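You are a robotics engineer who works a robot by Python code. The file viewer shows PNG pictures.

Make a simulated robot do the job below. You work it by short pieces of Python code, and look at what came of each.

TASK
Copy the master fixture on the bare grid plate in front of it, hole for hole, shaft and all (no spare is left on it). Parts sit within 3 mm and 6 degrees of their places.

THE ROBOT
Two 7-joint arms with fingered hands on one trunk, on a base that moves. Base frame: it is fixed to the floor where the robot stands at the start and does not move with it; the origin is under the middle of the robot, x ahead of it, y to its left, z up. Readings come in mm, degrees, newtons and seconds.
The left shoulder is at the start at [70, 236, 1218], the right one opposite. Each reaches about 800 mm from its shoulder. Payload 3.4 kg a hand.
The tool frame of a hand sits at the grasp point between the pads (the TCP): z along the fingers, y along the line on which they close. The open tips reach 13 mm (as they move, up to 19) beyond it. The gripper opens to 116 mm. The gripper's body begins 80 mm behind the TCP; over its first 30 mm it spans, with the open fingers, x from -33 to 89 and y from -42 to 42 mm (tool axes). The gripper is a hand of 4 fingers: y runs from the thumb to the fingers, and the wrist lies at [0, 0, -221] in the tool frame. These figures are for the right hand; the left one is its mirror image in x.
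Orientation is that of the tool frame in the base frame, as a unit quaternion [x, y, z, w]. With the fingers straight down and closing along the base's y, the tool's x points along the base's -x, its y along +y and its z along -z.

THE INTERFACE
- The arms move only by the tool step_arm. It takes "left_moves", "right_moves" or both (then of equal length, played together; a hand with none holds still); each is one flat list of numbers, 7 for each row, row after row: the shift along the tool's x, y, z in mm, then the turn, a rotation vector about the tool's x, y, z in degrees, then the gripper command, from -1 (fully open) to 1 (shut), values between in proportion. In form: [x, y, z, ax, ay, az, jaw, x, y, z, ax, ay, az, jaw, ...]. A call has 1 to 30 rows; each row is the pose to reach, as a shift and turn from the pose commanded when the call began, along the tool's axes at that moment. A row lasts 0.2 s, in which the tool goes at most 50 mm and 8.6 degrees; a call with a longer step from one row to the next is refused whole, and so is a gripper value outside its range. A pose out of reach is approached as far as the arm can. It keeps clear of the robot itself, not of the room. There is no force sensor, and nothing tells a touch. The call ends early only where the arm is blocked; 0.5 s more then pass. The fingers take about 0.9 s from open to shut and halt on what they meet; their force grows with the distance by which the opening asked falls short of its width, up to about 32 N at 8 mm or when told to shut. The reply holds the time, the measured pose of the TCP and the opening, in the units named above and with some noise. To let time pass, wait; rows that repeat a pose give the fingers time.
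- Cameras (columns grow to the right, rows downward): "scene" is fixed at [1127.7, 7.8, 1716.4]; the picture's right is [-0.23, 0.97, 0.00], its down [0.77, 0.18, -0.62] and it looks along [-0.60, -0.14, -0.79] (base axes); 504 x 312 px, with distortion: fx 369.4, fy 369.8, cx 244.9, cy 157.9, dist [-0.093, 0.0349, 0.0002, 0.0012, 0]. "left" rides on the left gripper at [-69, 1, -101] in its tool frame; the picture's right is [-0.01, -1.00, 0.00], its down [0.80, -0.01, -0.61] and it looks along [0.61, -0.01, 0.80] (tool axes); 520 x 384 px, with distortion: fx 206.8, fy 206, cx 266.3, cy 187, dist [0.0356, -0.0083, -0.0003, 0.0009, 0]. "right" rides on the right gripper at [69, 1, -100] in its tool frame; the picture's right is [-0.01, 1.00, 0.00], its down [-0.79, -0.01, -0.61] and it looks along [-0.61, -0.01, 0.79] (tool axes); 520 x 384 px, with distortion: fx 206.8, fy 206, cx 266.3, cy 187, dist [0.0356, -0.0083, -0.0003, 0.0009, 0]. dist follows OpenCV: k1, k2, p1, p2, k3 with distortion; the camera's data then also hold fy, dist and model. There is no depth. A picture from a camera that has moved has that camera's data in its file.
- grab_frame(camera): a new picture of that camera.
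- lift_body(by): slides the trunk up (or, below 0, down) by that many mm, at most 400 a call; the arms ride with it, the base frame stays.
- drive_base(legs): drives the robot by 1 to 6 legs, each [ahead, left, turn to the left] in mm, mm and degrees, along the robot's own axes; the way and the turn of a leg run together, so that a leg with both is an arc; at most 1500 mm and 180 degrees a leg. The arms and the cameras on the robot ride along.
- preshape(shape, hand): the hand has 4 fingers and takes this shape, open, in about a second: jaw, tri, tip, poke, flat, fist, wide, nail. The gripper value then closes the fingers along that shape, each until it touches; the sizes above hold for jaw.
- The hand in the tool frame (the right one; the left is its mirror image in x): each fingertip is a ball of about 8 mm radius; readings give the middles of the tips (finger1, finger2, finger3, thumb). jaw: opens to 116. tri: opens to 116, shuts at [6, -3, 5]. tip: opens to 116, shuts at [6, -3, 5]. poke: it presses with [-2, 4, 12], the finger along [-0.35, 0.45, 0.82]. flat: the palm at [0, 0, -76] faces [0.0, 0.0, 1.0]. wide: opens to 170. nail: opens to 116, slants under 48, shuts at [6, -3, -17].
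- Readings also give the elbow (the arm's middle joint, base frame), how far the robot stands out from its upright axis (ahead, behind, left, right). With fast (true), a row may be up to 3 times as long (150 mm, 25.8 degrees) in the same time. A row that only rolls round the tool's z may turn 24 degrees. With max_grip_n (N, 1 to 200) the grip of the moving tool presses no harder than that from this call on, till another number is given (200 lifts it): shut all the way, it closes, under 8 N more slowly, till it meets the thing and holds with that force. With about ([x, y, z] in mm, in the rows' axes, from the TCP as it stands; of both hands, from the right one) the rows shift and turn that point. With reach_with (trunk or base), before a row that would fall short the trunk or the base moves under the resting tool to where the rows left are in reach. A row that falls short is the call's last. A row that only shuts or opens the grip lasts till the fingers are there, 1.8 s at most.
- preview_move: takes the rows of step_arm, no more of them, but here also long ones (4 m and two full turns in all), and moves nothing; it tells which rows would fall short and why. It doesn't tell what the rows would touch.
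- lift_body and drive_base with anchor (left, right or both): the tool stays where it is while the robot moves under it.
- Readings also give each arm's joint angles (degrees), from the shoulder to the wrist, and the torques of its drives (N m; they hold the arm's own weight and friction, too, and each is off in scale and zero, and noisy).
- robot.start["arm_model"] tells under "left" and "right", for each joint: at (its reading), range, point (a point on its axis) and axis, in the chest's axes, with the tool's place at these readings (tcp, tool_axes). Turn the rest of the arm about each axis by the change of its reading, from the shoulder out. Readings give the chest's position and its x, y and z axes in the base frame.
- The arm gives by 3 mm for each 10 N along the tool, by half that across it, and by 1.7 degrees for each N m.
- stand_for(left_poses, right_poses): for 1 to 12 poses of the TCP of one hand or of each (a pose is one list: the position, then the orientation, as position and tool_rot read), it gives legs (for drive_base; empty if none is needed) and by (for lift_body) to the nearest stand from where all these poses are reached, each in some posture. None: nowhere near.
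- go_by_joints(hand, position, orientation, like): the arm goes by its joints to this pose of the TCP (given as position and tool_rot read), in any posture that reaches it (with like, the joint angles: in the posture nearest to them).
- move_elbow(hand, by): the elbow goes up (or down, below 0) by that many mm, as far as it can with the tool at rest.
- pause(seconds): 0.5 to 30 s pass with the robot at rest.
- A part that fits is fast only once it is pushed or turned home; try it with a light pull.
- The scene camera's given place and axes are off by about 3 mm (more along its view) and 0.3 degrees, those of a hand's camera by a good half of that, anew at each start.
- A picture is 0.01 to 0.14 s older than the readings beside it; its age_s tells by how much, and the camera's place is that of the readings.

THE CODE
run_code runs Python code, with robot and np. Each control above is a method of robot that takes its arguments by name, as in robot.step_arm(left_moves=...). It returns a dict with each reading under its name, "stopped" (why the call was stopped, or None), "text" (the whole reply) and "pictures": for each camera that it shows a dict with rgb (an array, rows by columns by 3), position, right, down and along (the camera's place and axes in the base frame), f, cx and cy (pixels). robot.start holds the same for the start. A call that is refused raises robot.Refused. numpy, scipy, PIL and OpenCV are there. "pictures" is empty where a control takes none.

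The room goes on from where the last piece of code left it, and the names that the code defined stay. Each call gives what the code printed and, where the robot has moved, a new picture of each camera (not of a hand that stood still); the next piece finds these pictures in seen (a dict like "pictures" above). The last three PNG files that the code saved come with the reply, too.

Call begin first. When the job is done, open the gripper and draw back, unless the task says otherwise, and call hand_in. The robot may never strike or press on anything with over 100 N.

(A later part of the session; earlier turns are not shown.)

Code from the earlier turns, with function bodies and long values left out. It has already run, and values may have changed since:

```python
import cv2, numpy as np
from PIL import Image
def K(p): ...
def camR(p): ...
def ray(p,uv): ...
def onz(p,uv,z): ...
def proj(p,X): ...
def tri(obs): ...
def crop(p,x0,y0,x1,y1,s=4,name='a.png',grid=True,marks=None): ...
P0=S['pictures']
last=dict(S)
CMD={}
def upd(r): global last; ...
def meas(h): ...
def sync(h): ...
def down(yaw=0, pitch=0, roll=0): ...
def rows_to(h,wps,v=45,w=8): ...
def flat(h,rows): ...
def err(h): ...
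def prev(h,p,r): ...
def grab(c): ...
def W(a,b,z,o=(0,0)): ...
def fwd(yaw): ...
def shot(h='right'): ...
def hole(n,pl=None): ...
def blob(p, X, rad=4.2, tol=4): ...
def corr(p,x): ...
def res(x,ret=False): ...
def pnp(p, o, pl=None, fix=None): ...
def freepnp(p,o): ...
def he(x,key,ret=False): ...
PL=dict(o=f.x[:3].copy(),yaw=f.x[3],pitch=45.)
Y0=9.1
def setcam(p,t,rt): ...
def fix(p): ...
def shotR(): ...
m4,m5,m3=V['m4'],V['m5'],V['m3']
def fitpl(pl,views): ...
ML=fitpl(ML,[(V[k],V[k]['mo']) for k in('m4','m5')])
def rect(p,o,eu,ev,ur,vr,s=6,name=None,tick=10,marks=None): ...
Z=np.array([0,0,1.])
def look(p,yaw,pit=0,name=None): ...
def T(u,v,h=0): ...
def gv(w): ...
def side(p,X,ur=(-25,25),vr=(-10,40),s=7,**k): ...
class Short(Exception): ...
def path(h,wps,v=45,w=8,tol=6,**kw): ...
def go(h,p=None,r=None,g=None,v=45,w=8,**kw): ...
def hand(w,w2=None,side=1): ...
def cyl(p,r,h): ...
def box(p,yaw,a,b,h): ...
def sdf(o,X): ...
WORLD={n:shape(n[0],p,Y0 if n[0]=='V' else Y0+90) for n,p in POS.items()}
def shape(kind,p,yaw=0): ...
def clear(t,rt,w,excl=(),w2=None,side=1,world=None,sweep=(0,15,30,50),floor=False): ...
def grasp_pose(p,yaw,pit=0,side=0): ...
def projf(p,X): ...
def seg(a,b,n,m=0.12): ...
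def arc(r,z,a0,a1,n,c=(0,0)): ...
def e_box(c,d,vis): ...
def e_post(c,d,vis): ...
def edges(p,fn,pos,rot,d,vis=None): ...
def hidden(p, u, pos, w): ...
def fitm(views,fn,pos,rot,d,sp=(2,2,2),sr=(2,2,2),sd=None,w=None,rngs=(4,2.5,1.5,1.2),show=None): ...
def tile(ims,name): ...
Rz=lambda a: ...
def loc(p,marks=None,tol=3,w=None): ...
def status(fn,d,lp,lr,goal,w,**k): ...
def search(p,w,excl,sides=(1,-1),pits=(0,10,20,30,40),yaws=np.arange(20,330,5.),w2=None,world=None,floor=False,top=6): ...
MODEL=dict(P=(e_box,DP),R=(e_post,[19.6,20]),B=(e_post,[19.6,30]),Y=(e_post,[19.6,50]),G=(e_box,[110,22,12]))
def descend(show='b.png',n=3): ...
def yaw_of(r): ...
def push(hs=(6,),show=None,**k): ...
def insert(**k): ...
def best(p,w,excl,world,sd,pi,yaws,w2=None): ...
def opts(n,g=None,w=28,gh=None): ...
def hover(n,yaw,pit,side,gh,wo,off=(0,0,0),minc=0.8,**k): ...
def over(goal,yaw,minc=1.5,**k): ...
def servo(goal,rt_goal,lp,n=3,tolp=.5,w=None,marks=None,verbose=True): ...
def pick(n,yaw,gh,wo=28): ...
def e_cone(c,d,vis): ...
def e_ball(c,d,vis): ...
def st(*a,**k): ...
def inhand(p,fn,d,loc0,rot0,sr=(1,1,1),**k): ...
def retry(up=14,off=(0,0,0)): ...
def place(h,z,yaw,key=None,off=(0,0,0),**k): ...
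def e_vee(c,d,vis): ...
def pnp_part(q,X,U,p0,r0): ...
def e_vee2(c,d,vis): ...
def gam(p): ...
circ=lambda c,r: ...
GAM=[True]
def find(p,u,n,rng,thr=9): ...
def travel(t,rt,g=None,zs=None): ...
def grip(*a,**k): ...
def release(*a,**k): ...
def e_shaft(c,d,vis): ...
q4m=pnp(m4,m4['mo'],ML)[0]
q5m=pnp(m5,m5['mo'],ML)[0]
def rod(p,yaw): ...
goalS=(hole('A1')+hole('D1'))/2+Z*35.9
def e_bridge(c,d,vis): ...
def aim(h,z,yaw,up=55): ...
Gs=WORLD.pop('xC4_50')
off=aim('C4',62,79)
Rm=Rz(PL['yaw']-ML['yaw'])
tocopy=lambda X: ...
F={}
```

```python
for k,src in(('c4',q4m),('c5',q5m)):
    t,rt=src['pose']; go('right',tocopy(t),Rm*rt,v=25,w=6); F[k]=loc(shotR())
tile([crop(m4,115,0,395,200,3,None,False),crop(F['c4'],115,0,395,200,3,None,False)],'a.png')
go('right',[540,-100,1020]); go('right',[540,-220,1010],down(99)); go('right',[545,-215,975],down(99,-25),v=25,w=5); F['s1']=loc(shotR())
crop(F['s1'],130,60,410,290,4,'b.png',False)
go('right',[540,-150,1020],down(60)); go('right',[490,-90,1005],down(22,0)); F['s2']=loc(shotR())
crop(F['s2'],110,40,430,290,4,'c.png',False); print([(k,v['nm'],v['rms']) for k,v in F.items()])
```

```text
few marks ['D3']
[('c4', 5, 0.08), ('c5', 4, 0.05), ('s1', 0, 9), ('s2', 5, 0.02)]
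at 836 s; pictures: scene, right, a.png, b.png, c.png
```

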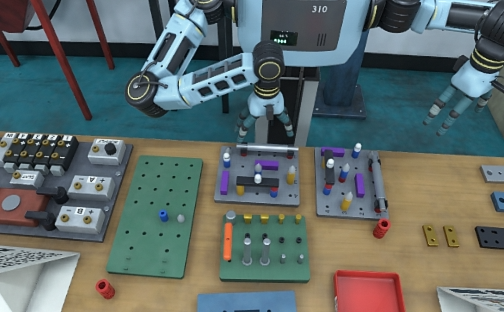

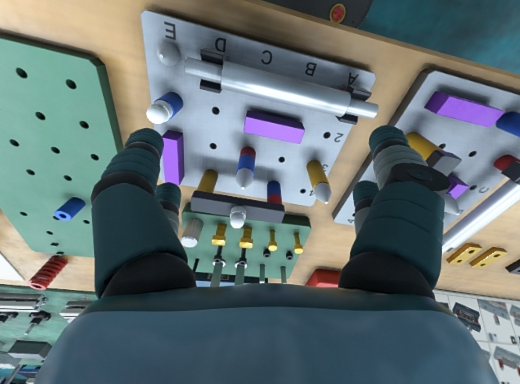

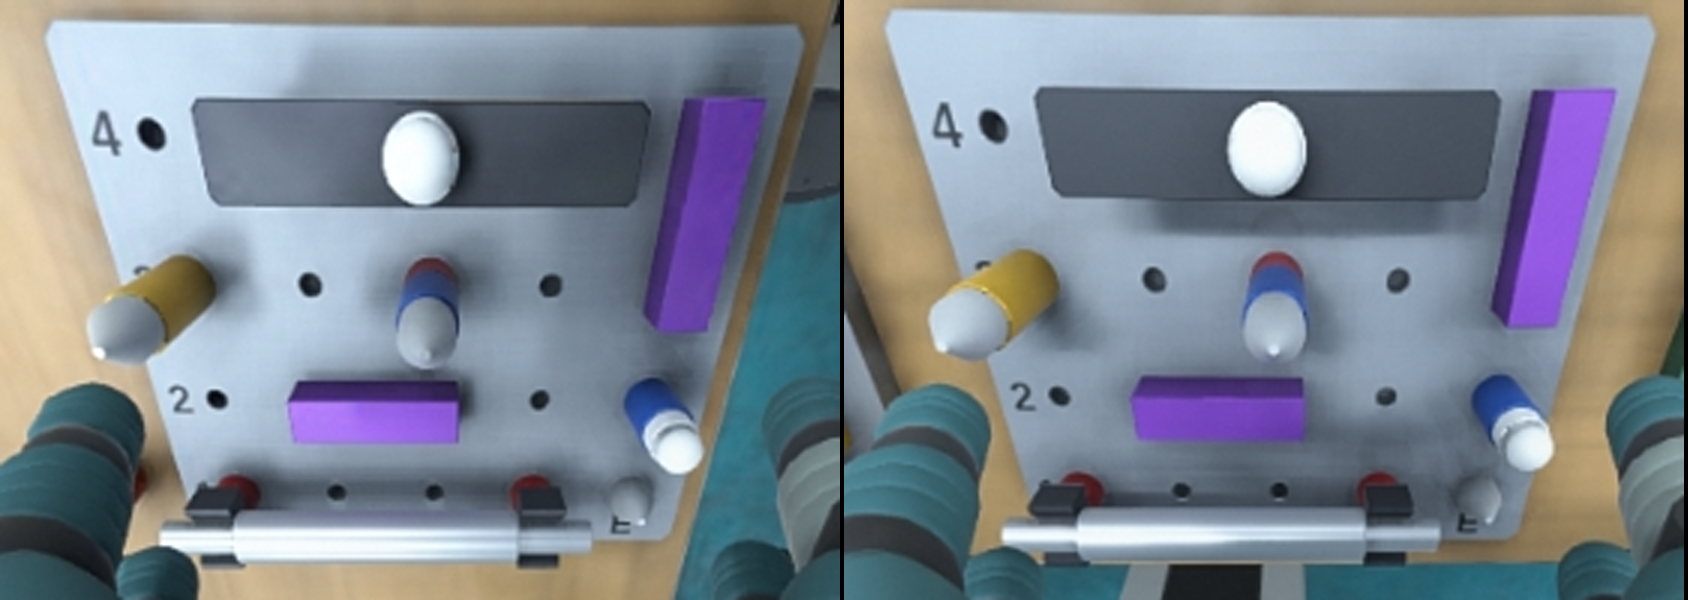

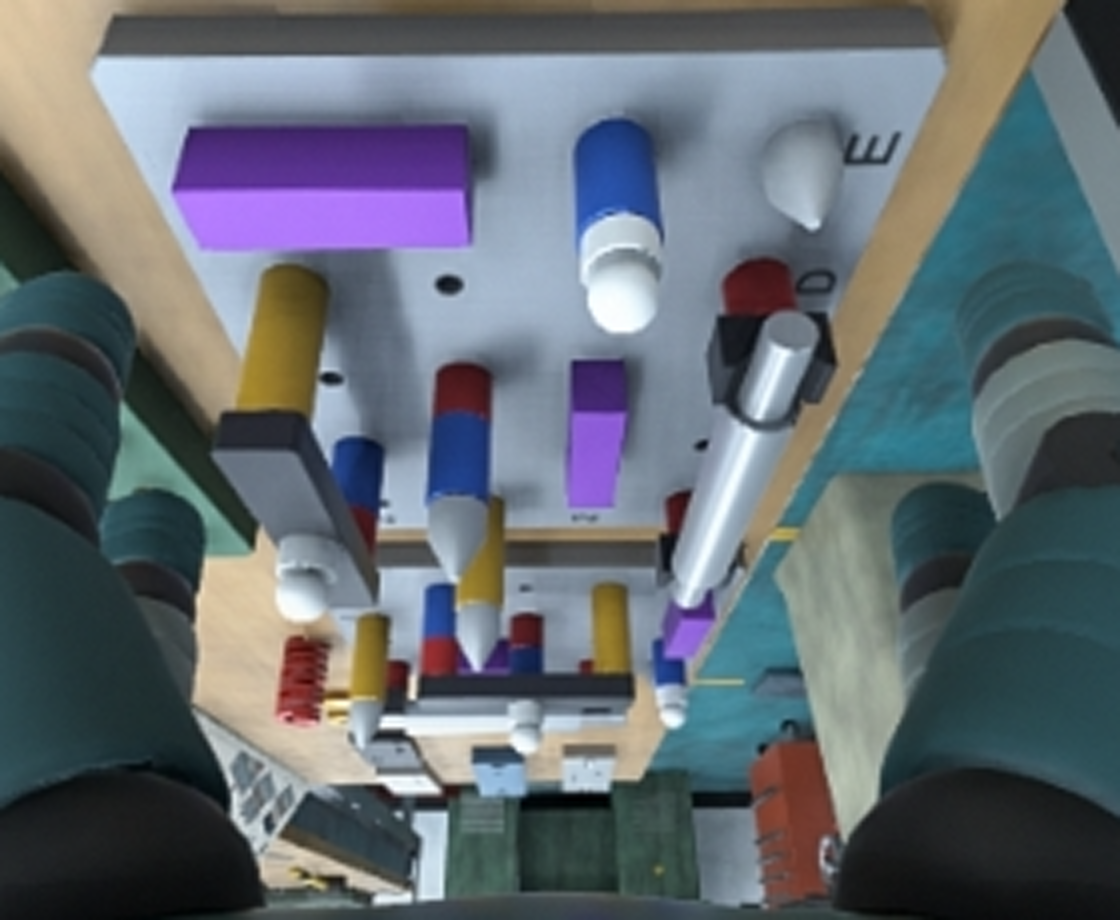

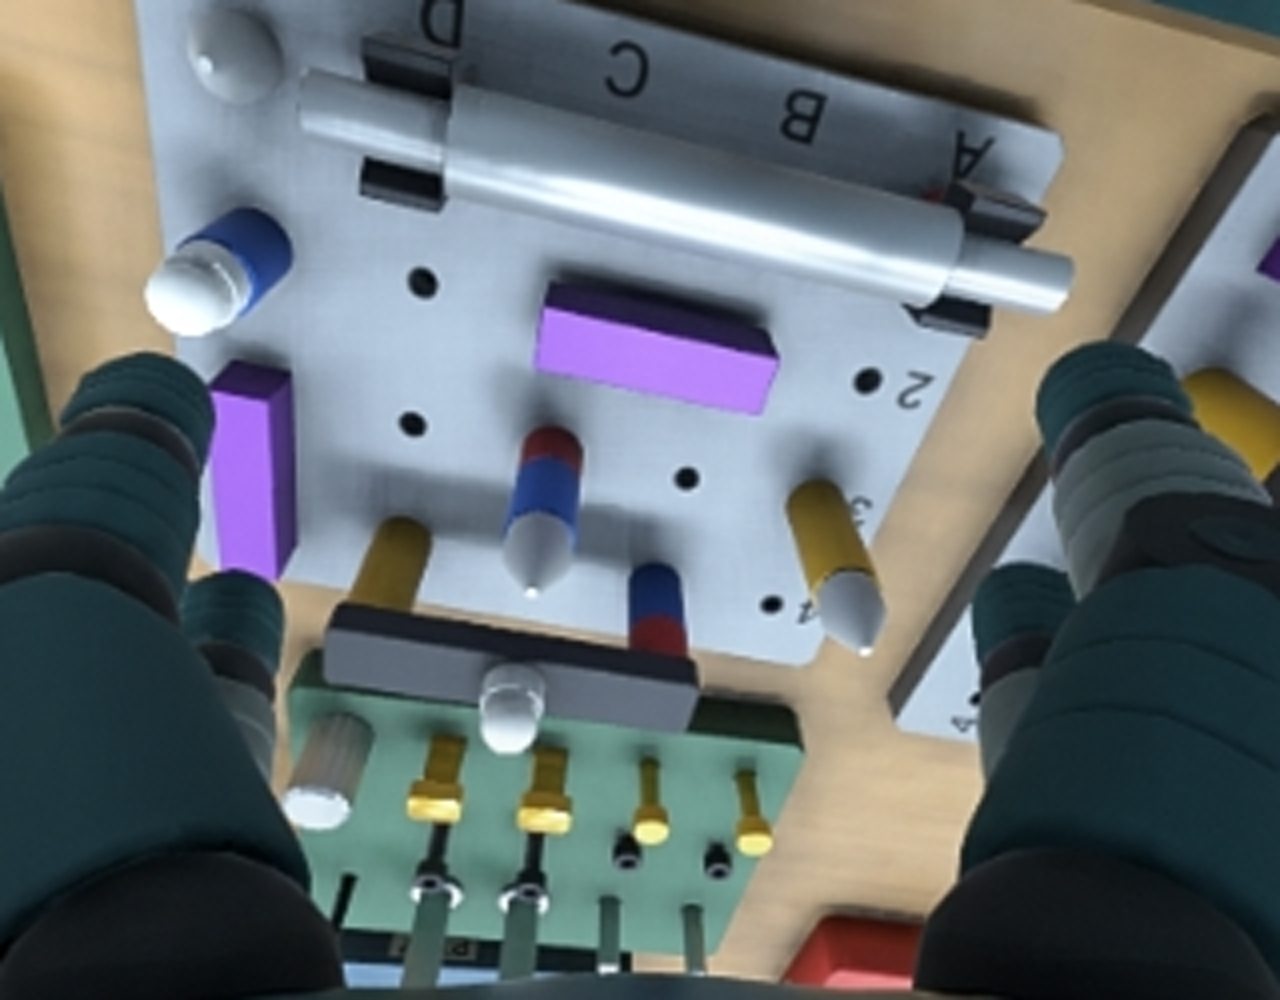

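```python
vs=[F['c4'],F['c5'],F['s1'],F['s2']]
L_=[('R','A1',0,0),('V','A1',20,Y0),('R','D1',0,0),('V','D1',20,Y0),('K','E1',0,0),('B','E2',0,0),('W','E2',30,0),('Y','A3',0,0),('K','A3',50,0),('R','C3',0,0),('B','C3',20,0),('K','C3',50,0),('B','B4',0,0),('R','B4',30,0),('Y','D4',0,0),('G','C4',50,Y0+90),('W','C4',62,0)]
items=[(k,h+'+%d'%z,hole(h)+Z*z,y) for k,h,z,y in L_]+[('P','B2C2',(hole('B2')+hole('C2'))/2,Y0+90),('P','E3E4',(hole('E3')+hole('E4'))/2,Y0),('S','shaft',goalS,Y0+90)]
for k,n,p,y in items:
    GAM[0]=k in'VG'
    o=fitm(vs,MODEL[k][0],p,Rz(y),MODEL[k][1],sp=(1.5,1.5,1.5),sr=(.01 if k=='S' else 2,2,3 if y else .01),w=116,rngs=(2.5,1.5,1.2)); print(k,n,o[3]['dx'][:6],o[3]['med'])
go('right',[540,-150,1060],down(60)); go('right',[590,-340,1110],down(40),g=-1); upd(robot.pause(seconds=2))
p=grab('scene'); tile([crop(P0['scene'],0,125,504,312,2,None,False)],'a.png'); crop(p,0,125,504,312,2,'b.png',False); print(last['right_opening'],last['left_opening'],last['right_position'],last['left_position'])
```

```text
R A1+0 [-0.25  0.28  0.69  1.86  1.16 -0.  ] 0.37
V A1+20 [ 0.13 -0.81  0.11 -2.64  0.9   0.13] 0.33
R D1+0 [ 1.02 -0.01  2.38  3.99 -1.19 -0.  ] 0.41
V D1+20 [ 1.94 -1.38  1.28 -5.63 -6.74  0.93] 0.38
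K E1+0 [ 0.22  0.31  0.43 -0.3   1.23  0.  ] 0.27
B E2+0 [ 0.27  0.36  2.55  1.17 -0.68 -0.  ] 0.34
W E2+30 [-0.11 -0.28  0.69 -1.47  1.49 -0.  ] 0.18
Y A3+0 [-0.12 -0.02  0.57  0.59  0.44  0.  ] 0.27
K A3+50 [ 0.12 -0.14 -0.26  1.29  0.36  0.  ] 0.3
R C3+0 [-0.01 -0.06  1.64  0.39  0.73 -0.  ] 0.16
B C3+20 [ 0.46 -0.31  2.26 -0.05 -0.76 -0.  ] 0.3
K C3+50 [ 0.15 -0.47  0.4  -0.21 -0.11  0.  ] 0.19
B B4+0 [ 0.34  0.25  0.37 -0.42  0.35 -0.  ] 0.28
R B4+30 [ 0.65  0.49 -0.59  0.    0.49 -0.  ] 0.38
Y D4+0 [ 0.37  0.44  2.23  2.75 -2.04  0.  ] 0.39
G C4+50 [-0.1   0.08  1.26 -0.33 -0.39  0.02] 0.15
W C4+62 [-0.17  0.08  1.67 -1.42  0.03 -0.  ] 0.17
P B2C2 [ 0.12  0.26  0.25 -0.37  0.17 -0.26] 0.16
P E3E4 [ 0.09  0.58  1.15  0.47 -0.14  0.28] 0.17
S shaft [ 0.38 -0.05 -0.07 -0.   -0.65 -0.01] 0.2
115.9 116.0 [590.2, -339.9, 1108.2] [480.4, 327.4, 1155.3]
at 841 s; pictures: scene, right, a.png, b.png
```

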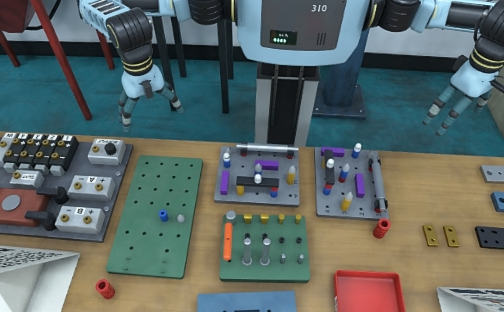

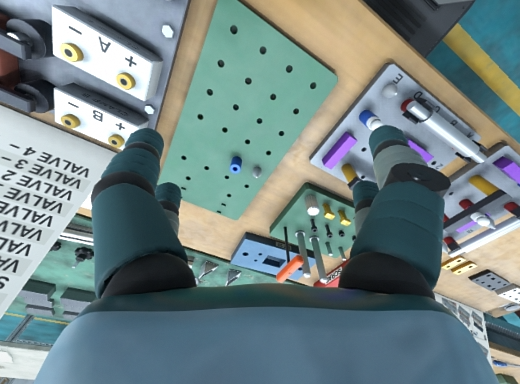

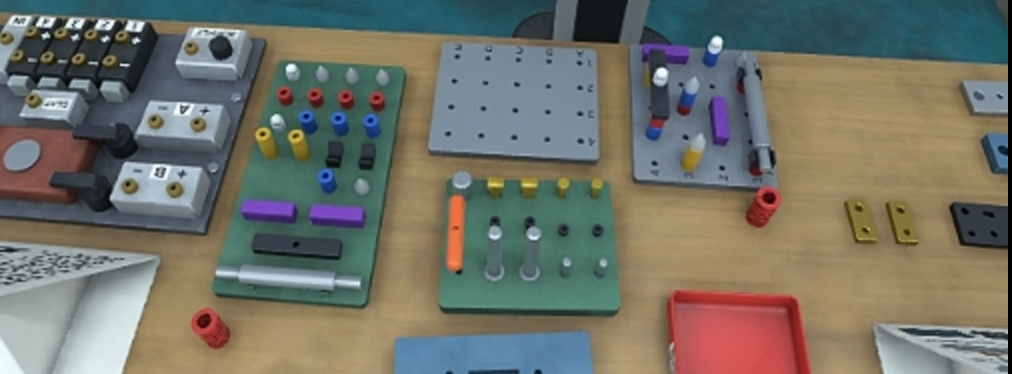

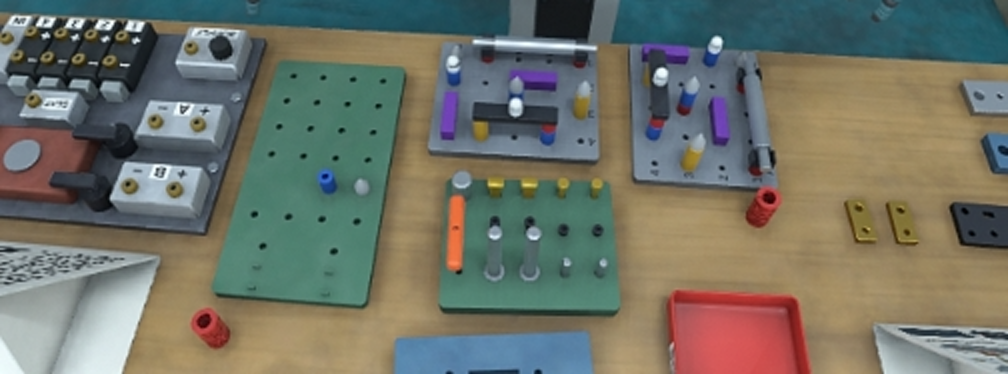

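```python
ims=[]
for hn in('D1','A1'):
    C=np.array([hole(hn)+Z*20+W(a*14.9,b*8.95,h) for a in(1,-1) for b in(1,-1) for h in(0,18.6)]); row=[]
    for k in('c4','c5','s2','s1'):
        u=projf(F[k],C); m=u.mean(0); row.append(crop(gam(F[k]),m[0]-28,max(m[1]-28,0),m[0]-28+56,max(m[1]-28,0)+56,7,None,False,marks=u)[:385,:385])
    ims.append(np.hstack(row))
Image.fromarray(np.vstack(ims)).save('a.png')
```

```text
at 841 s; pictures: a.png
```

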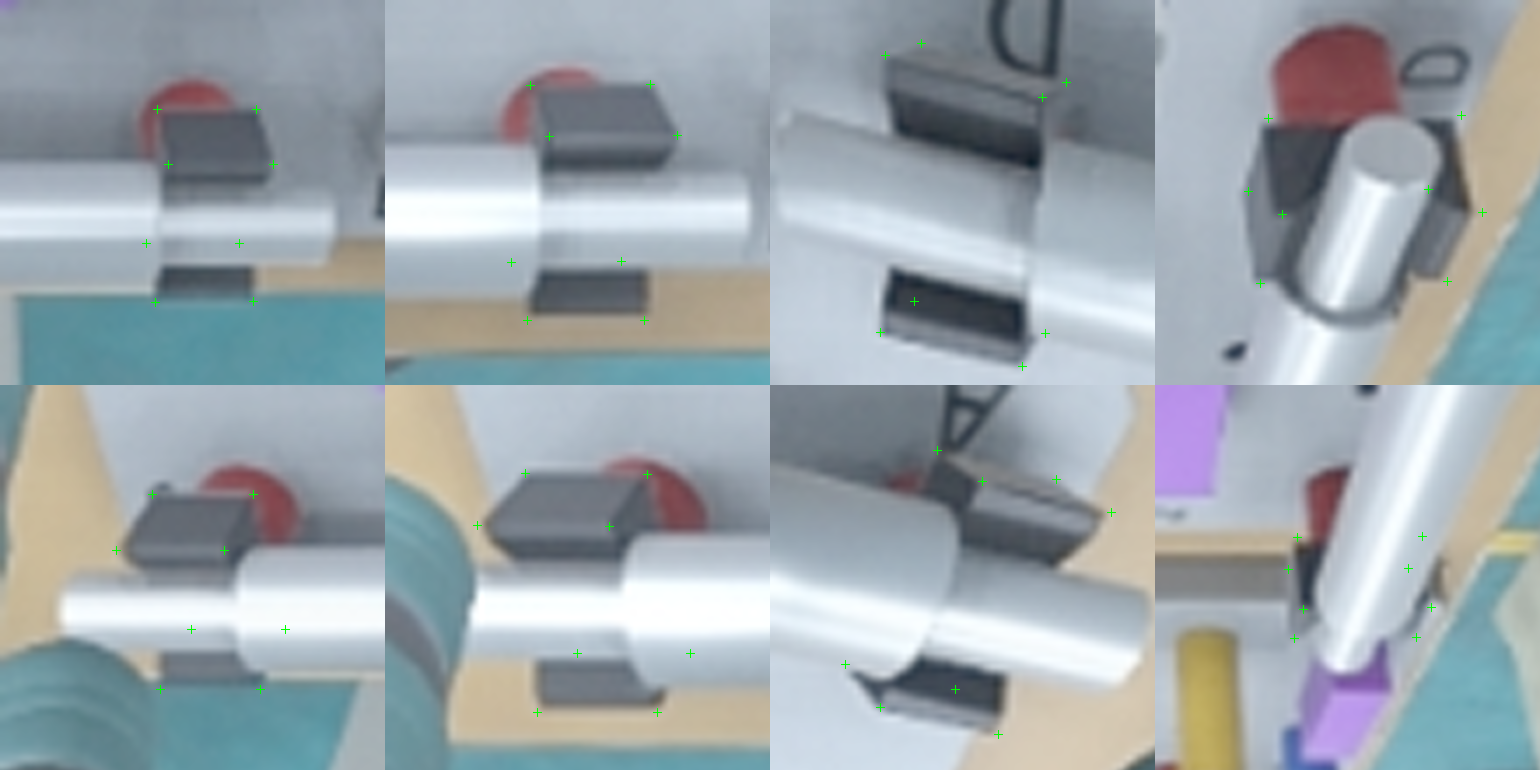

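Request:
hand_in()

```text
Handed in.
```

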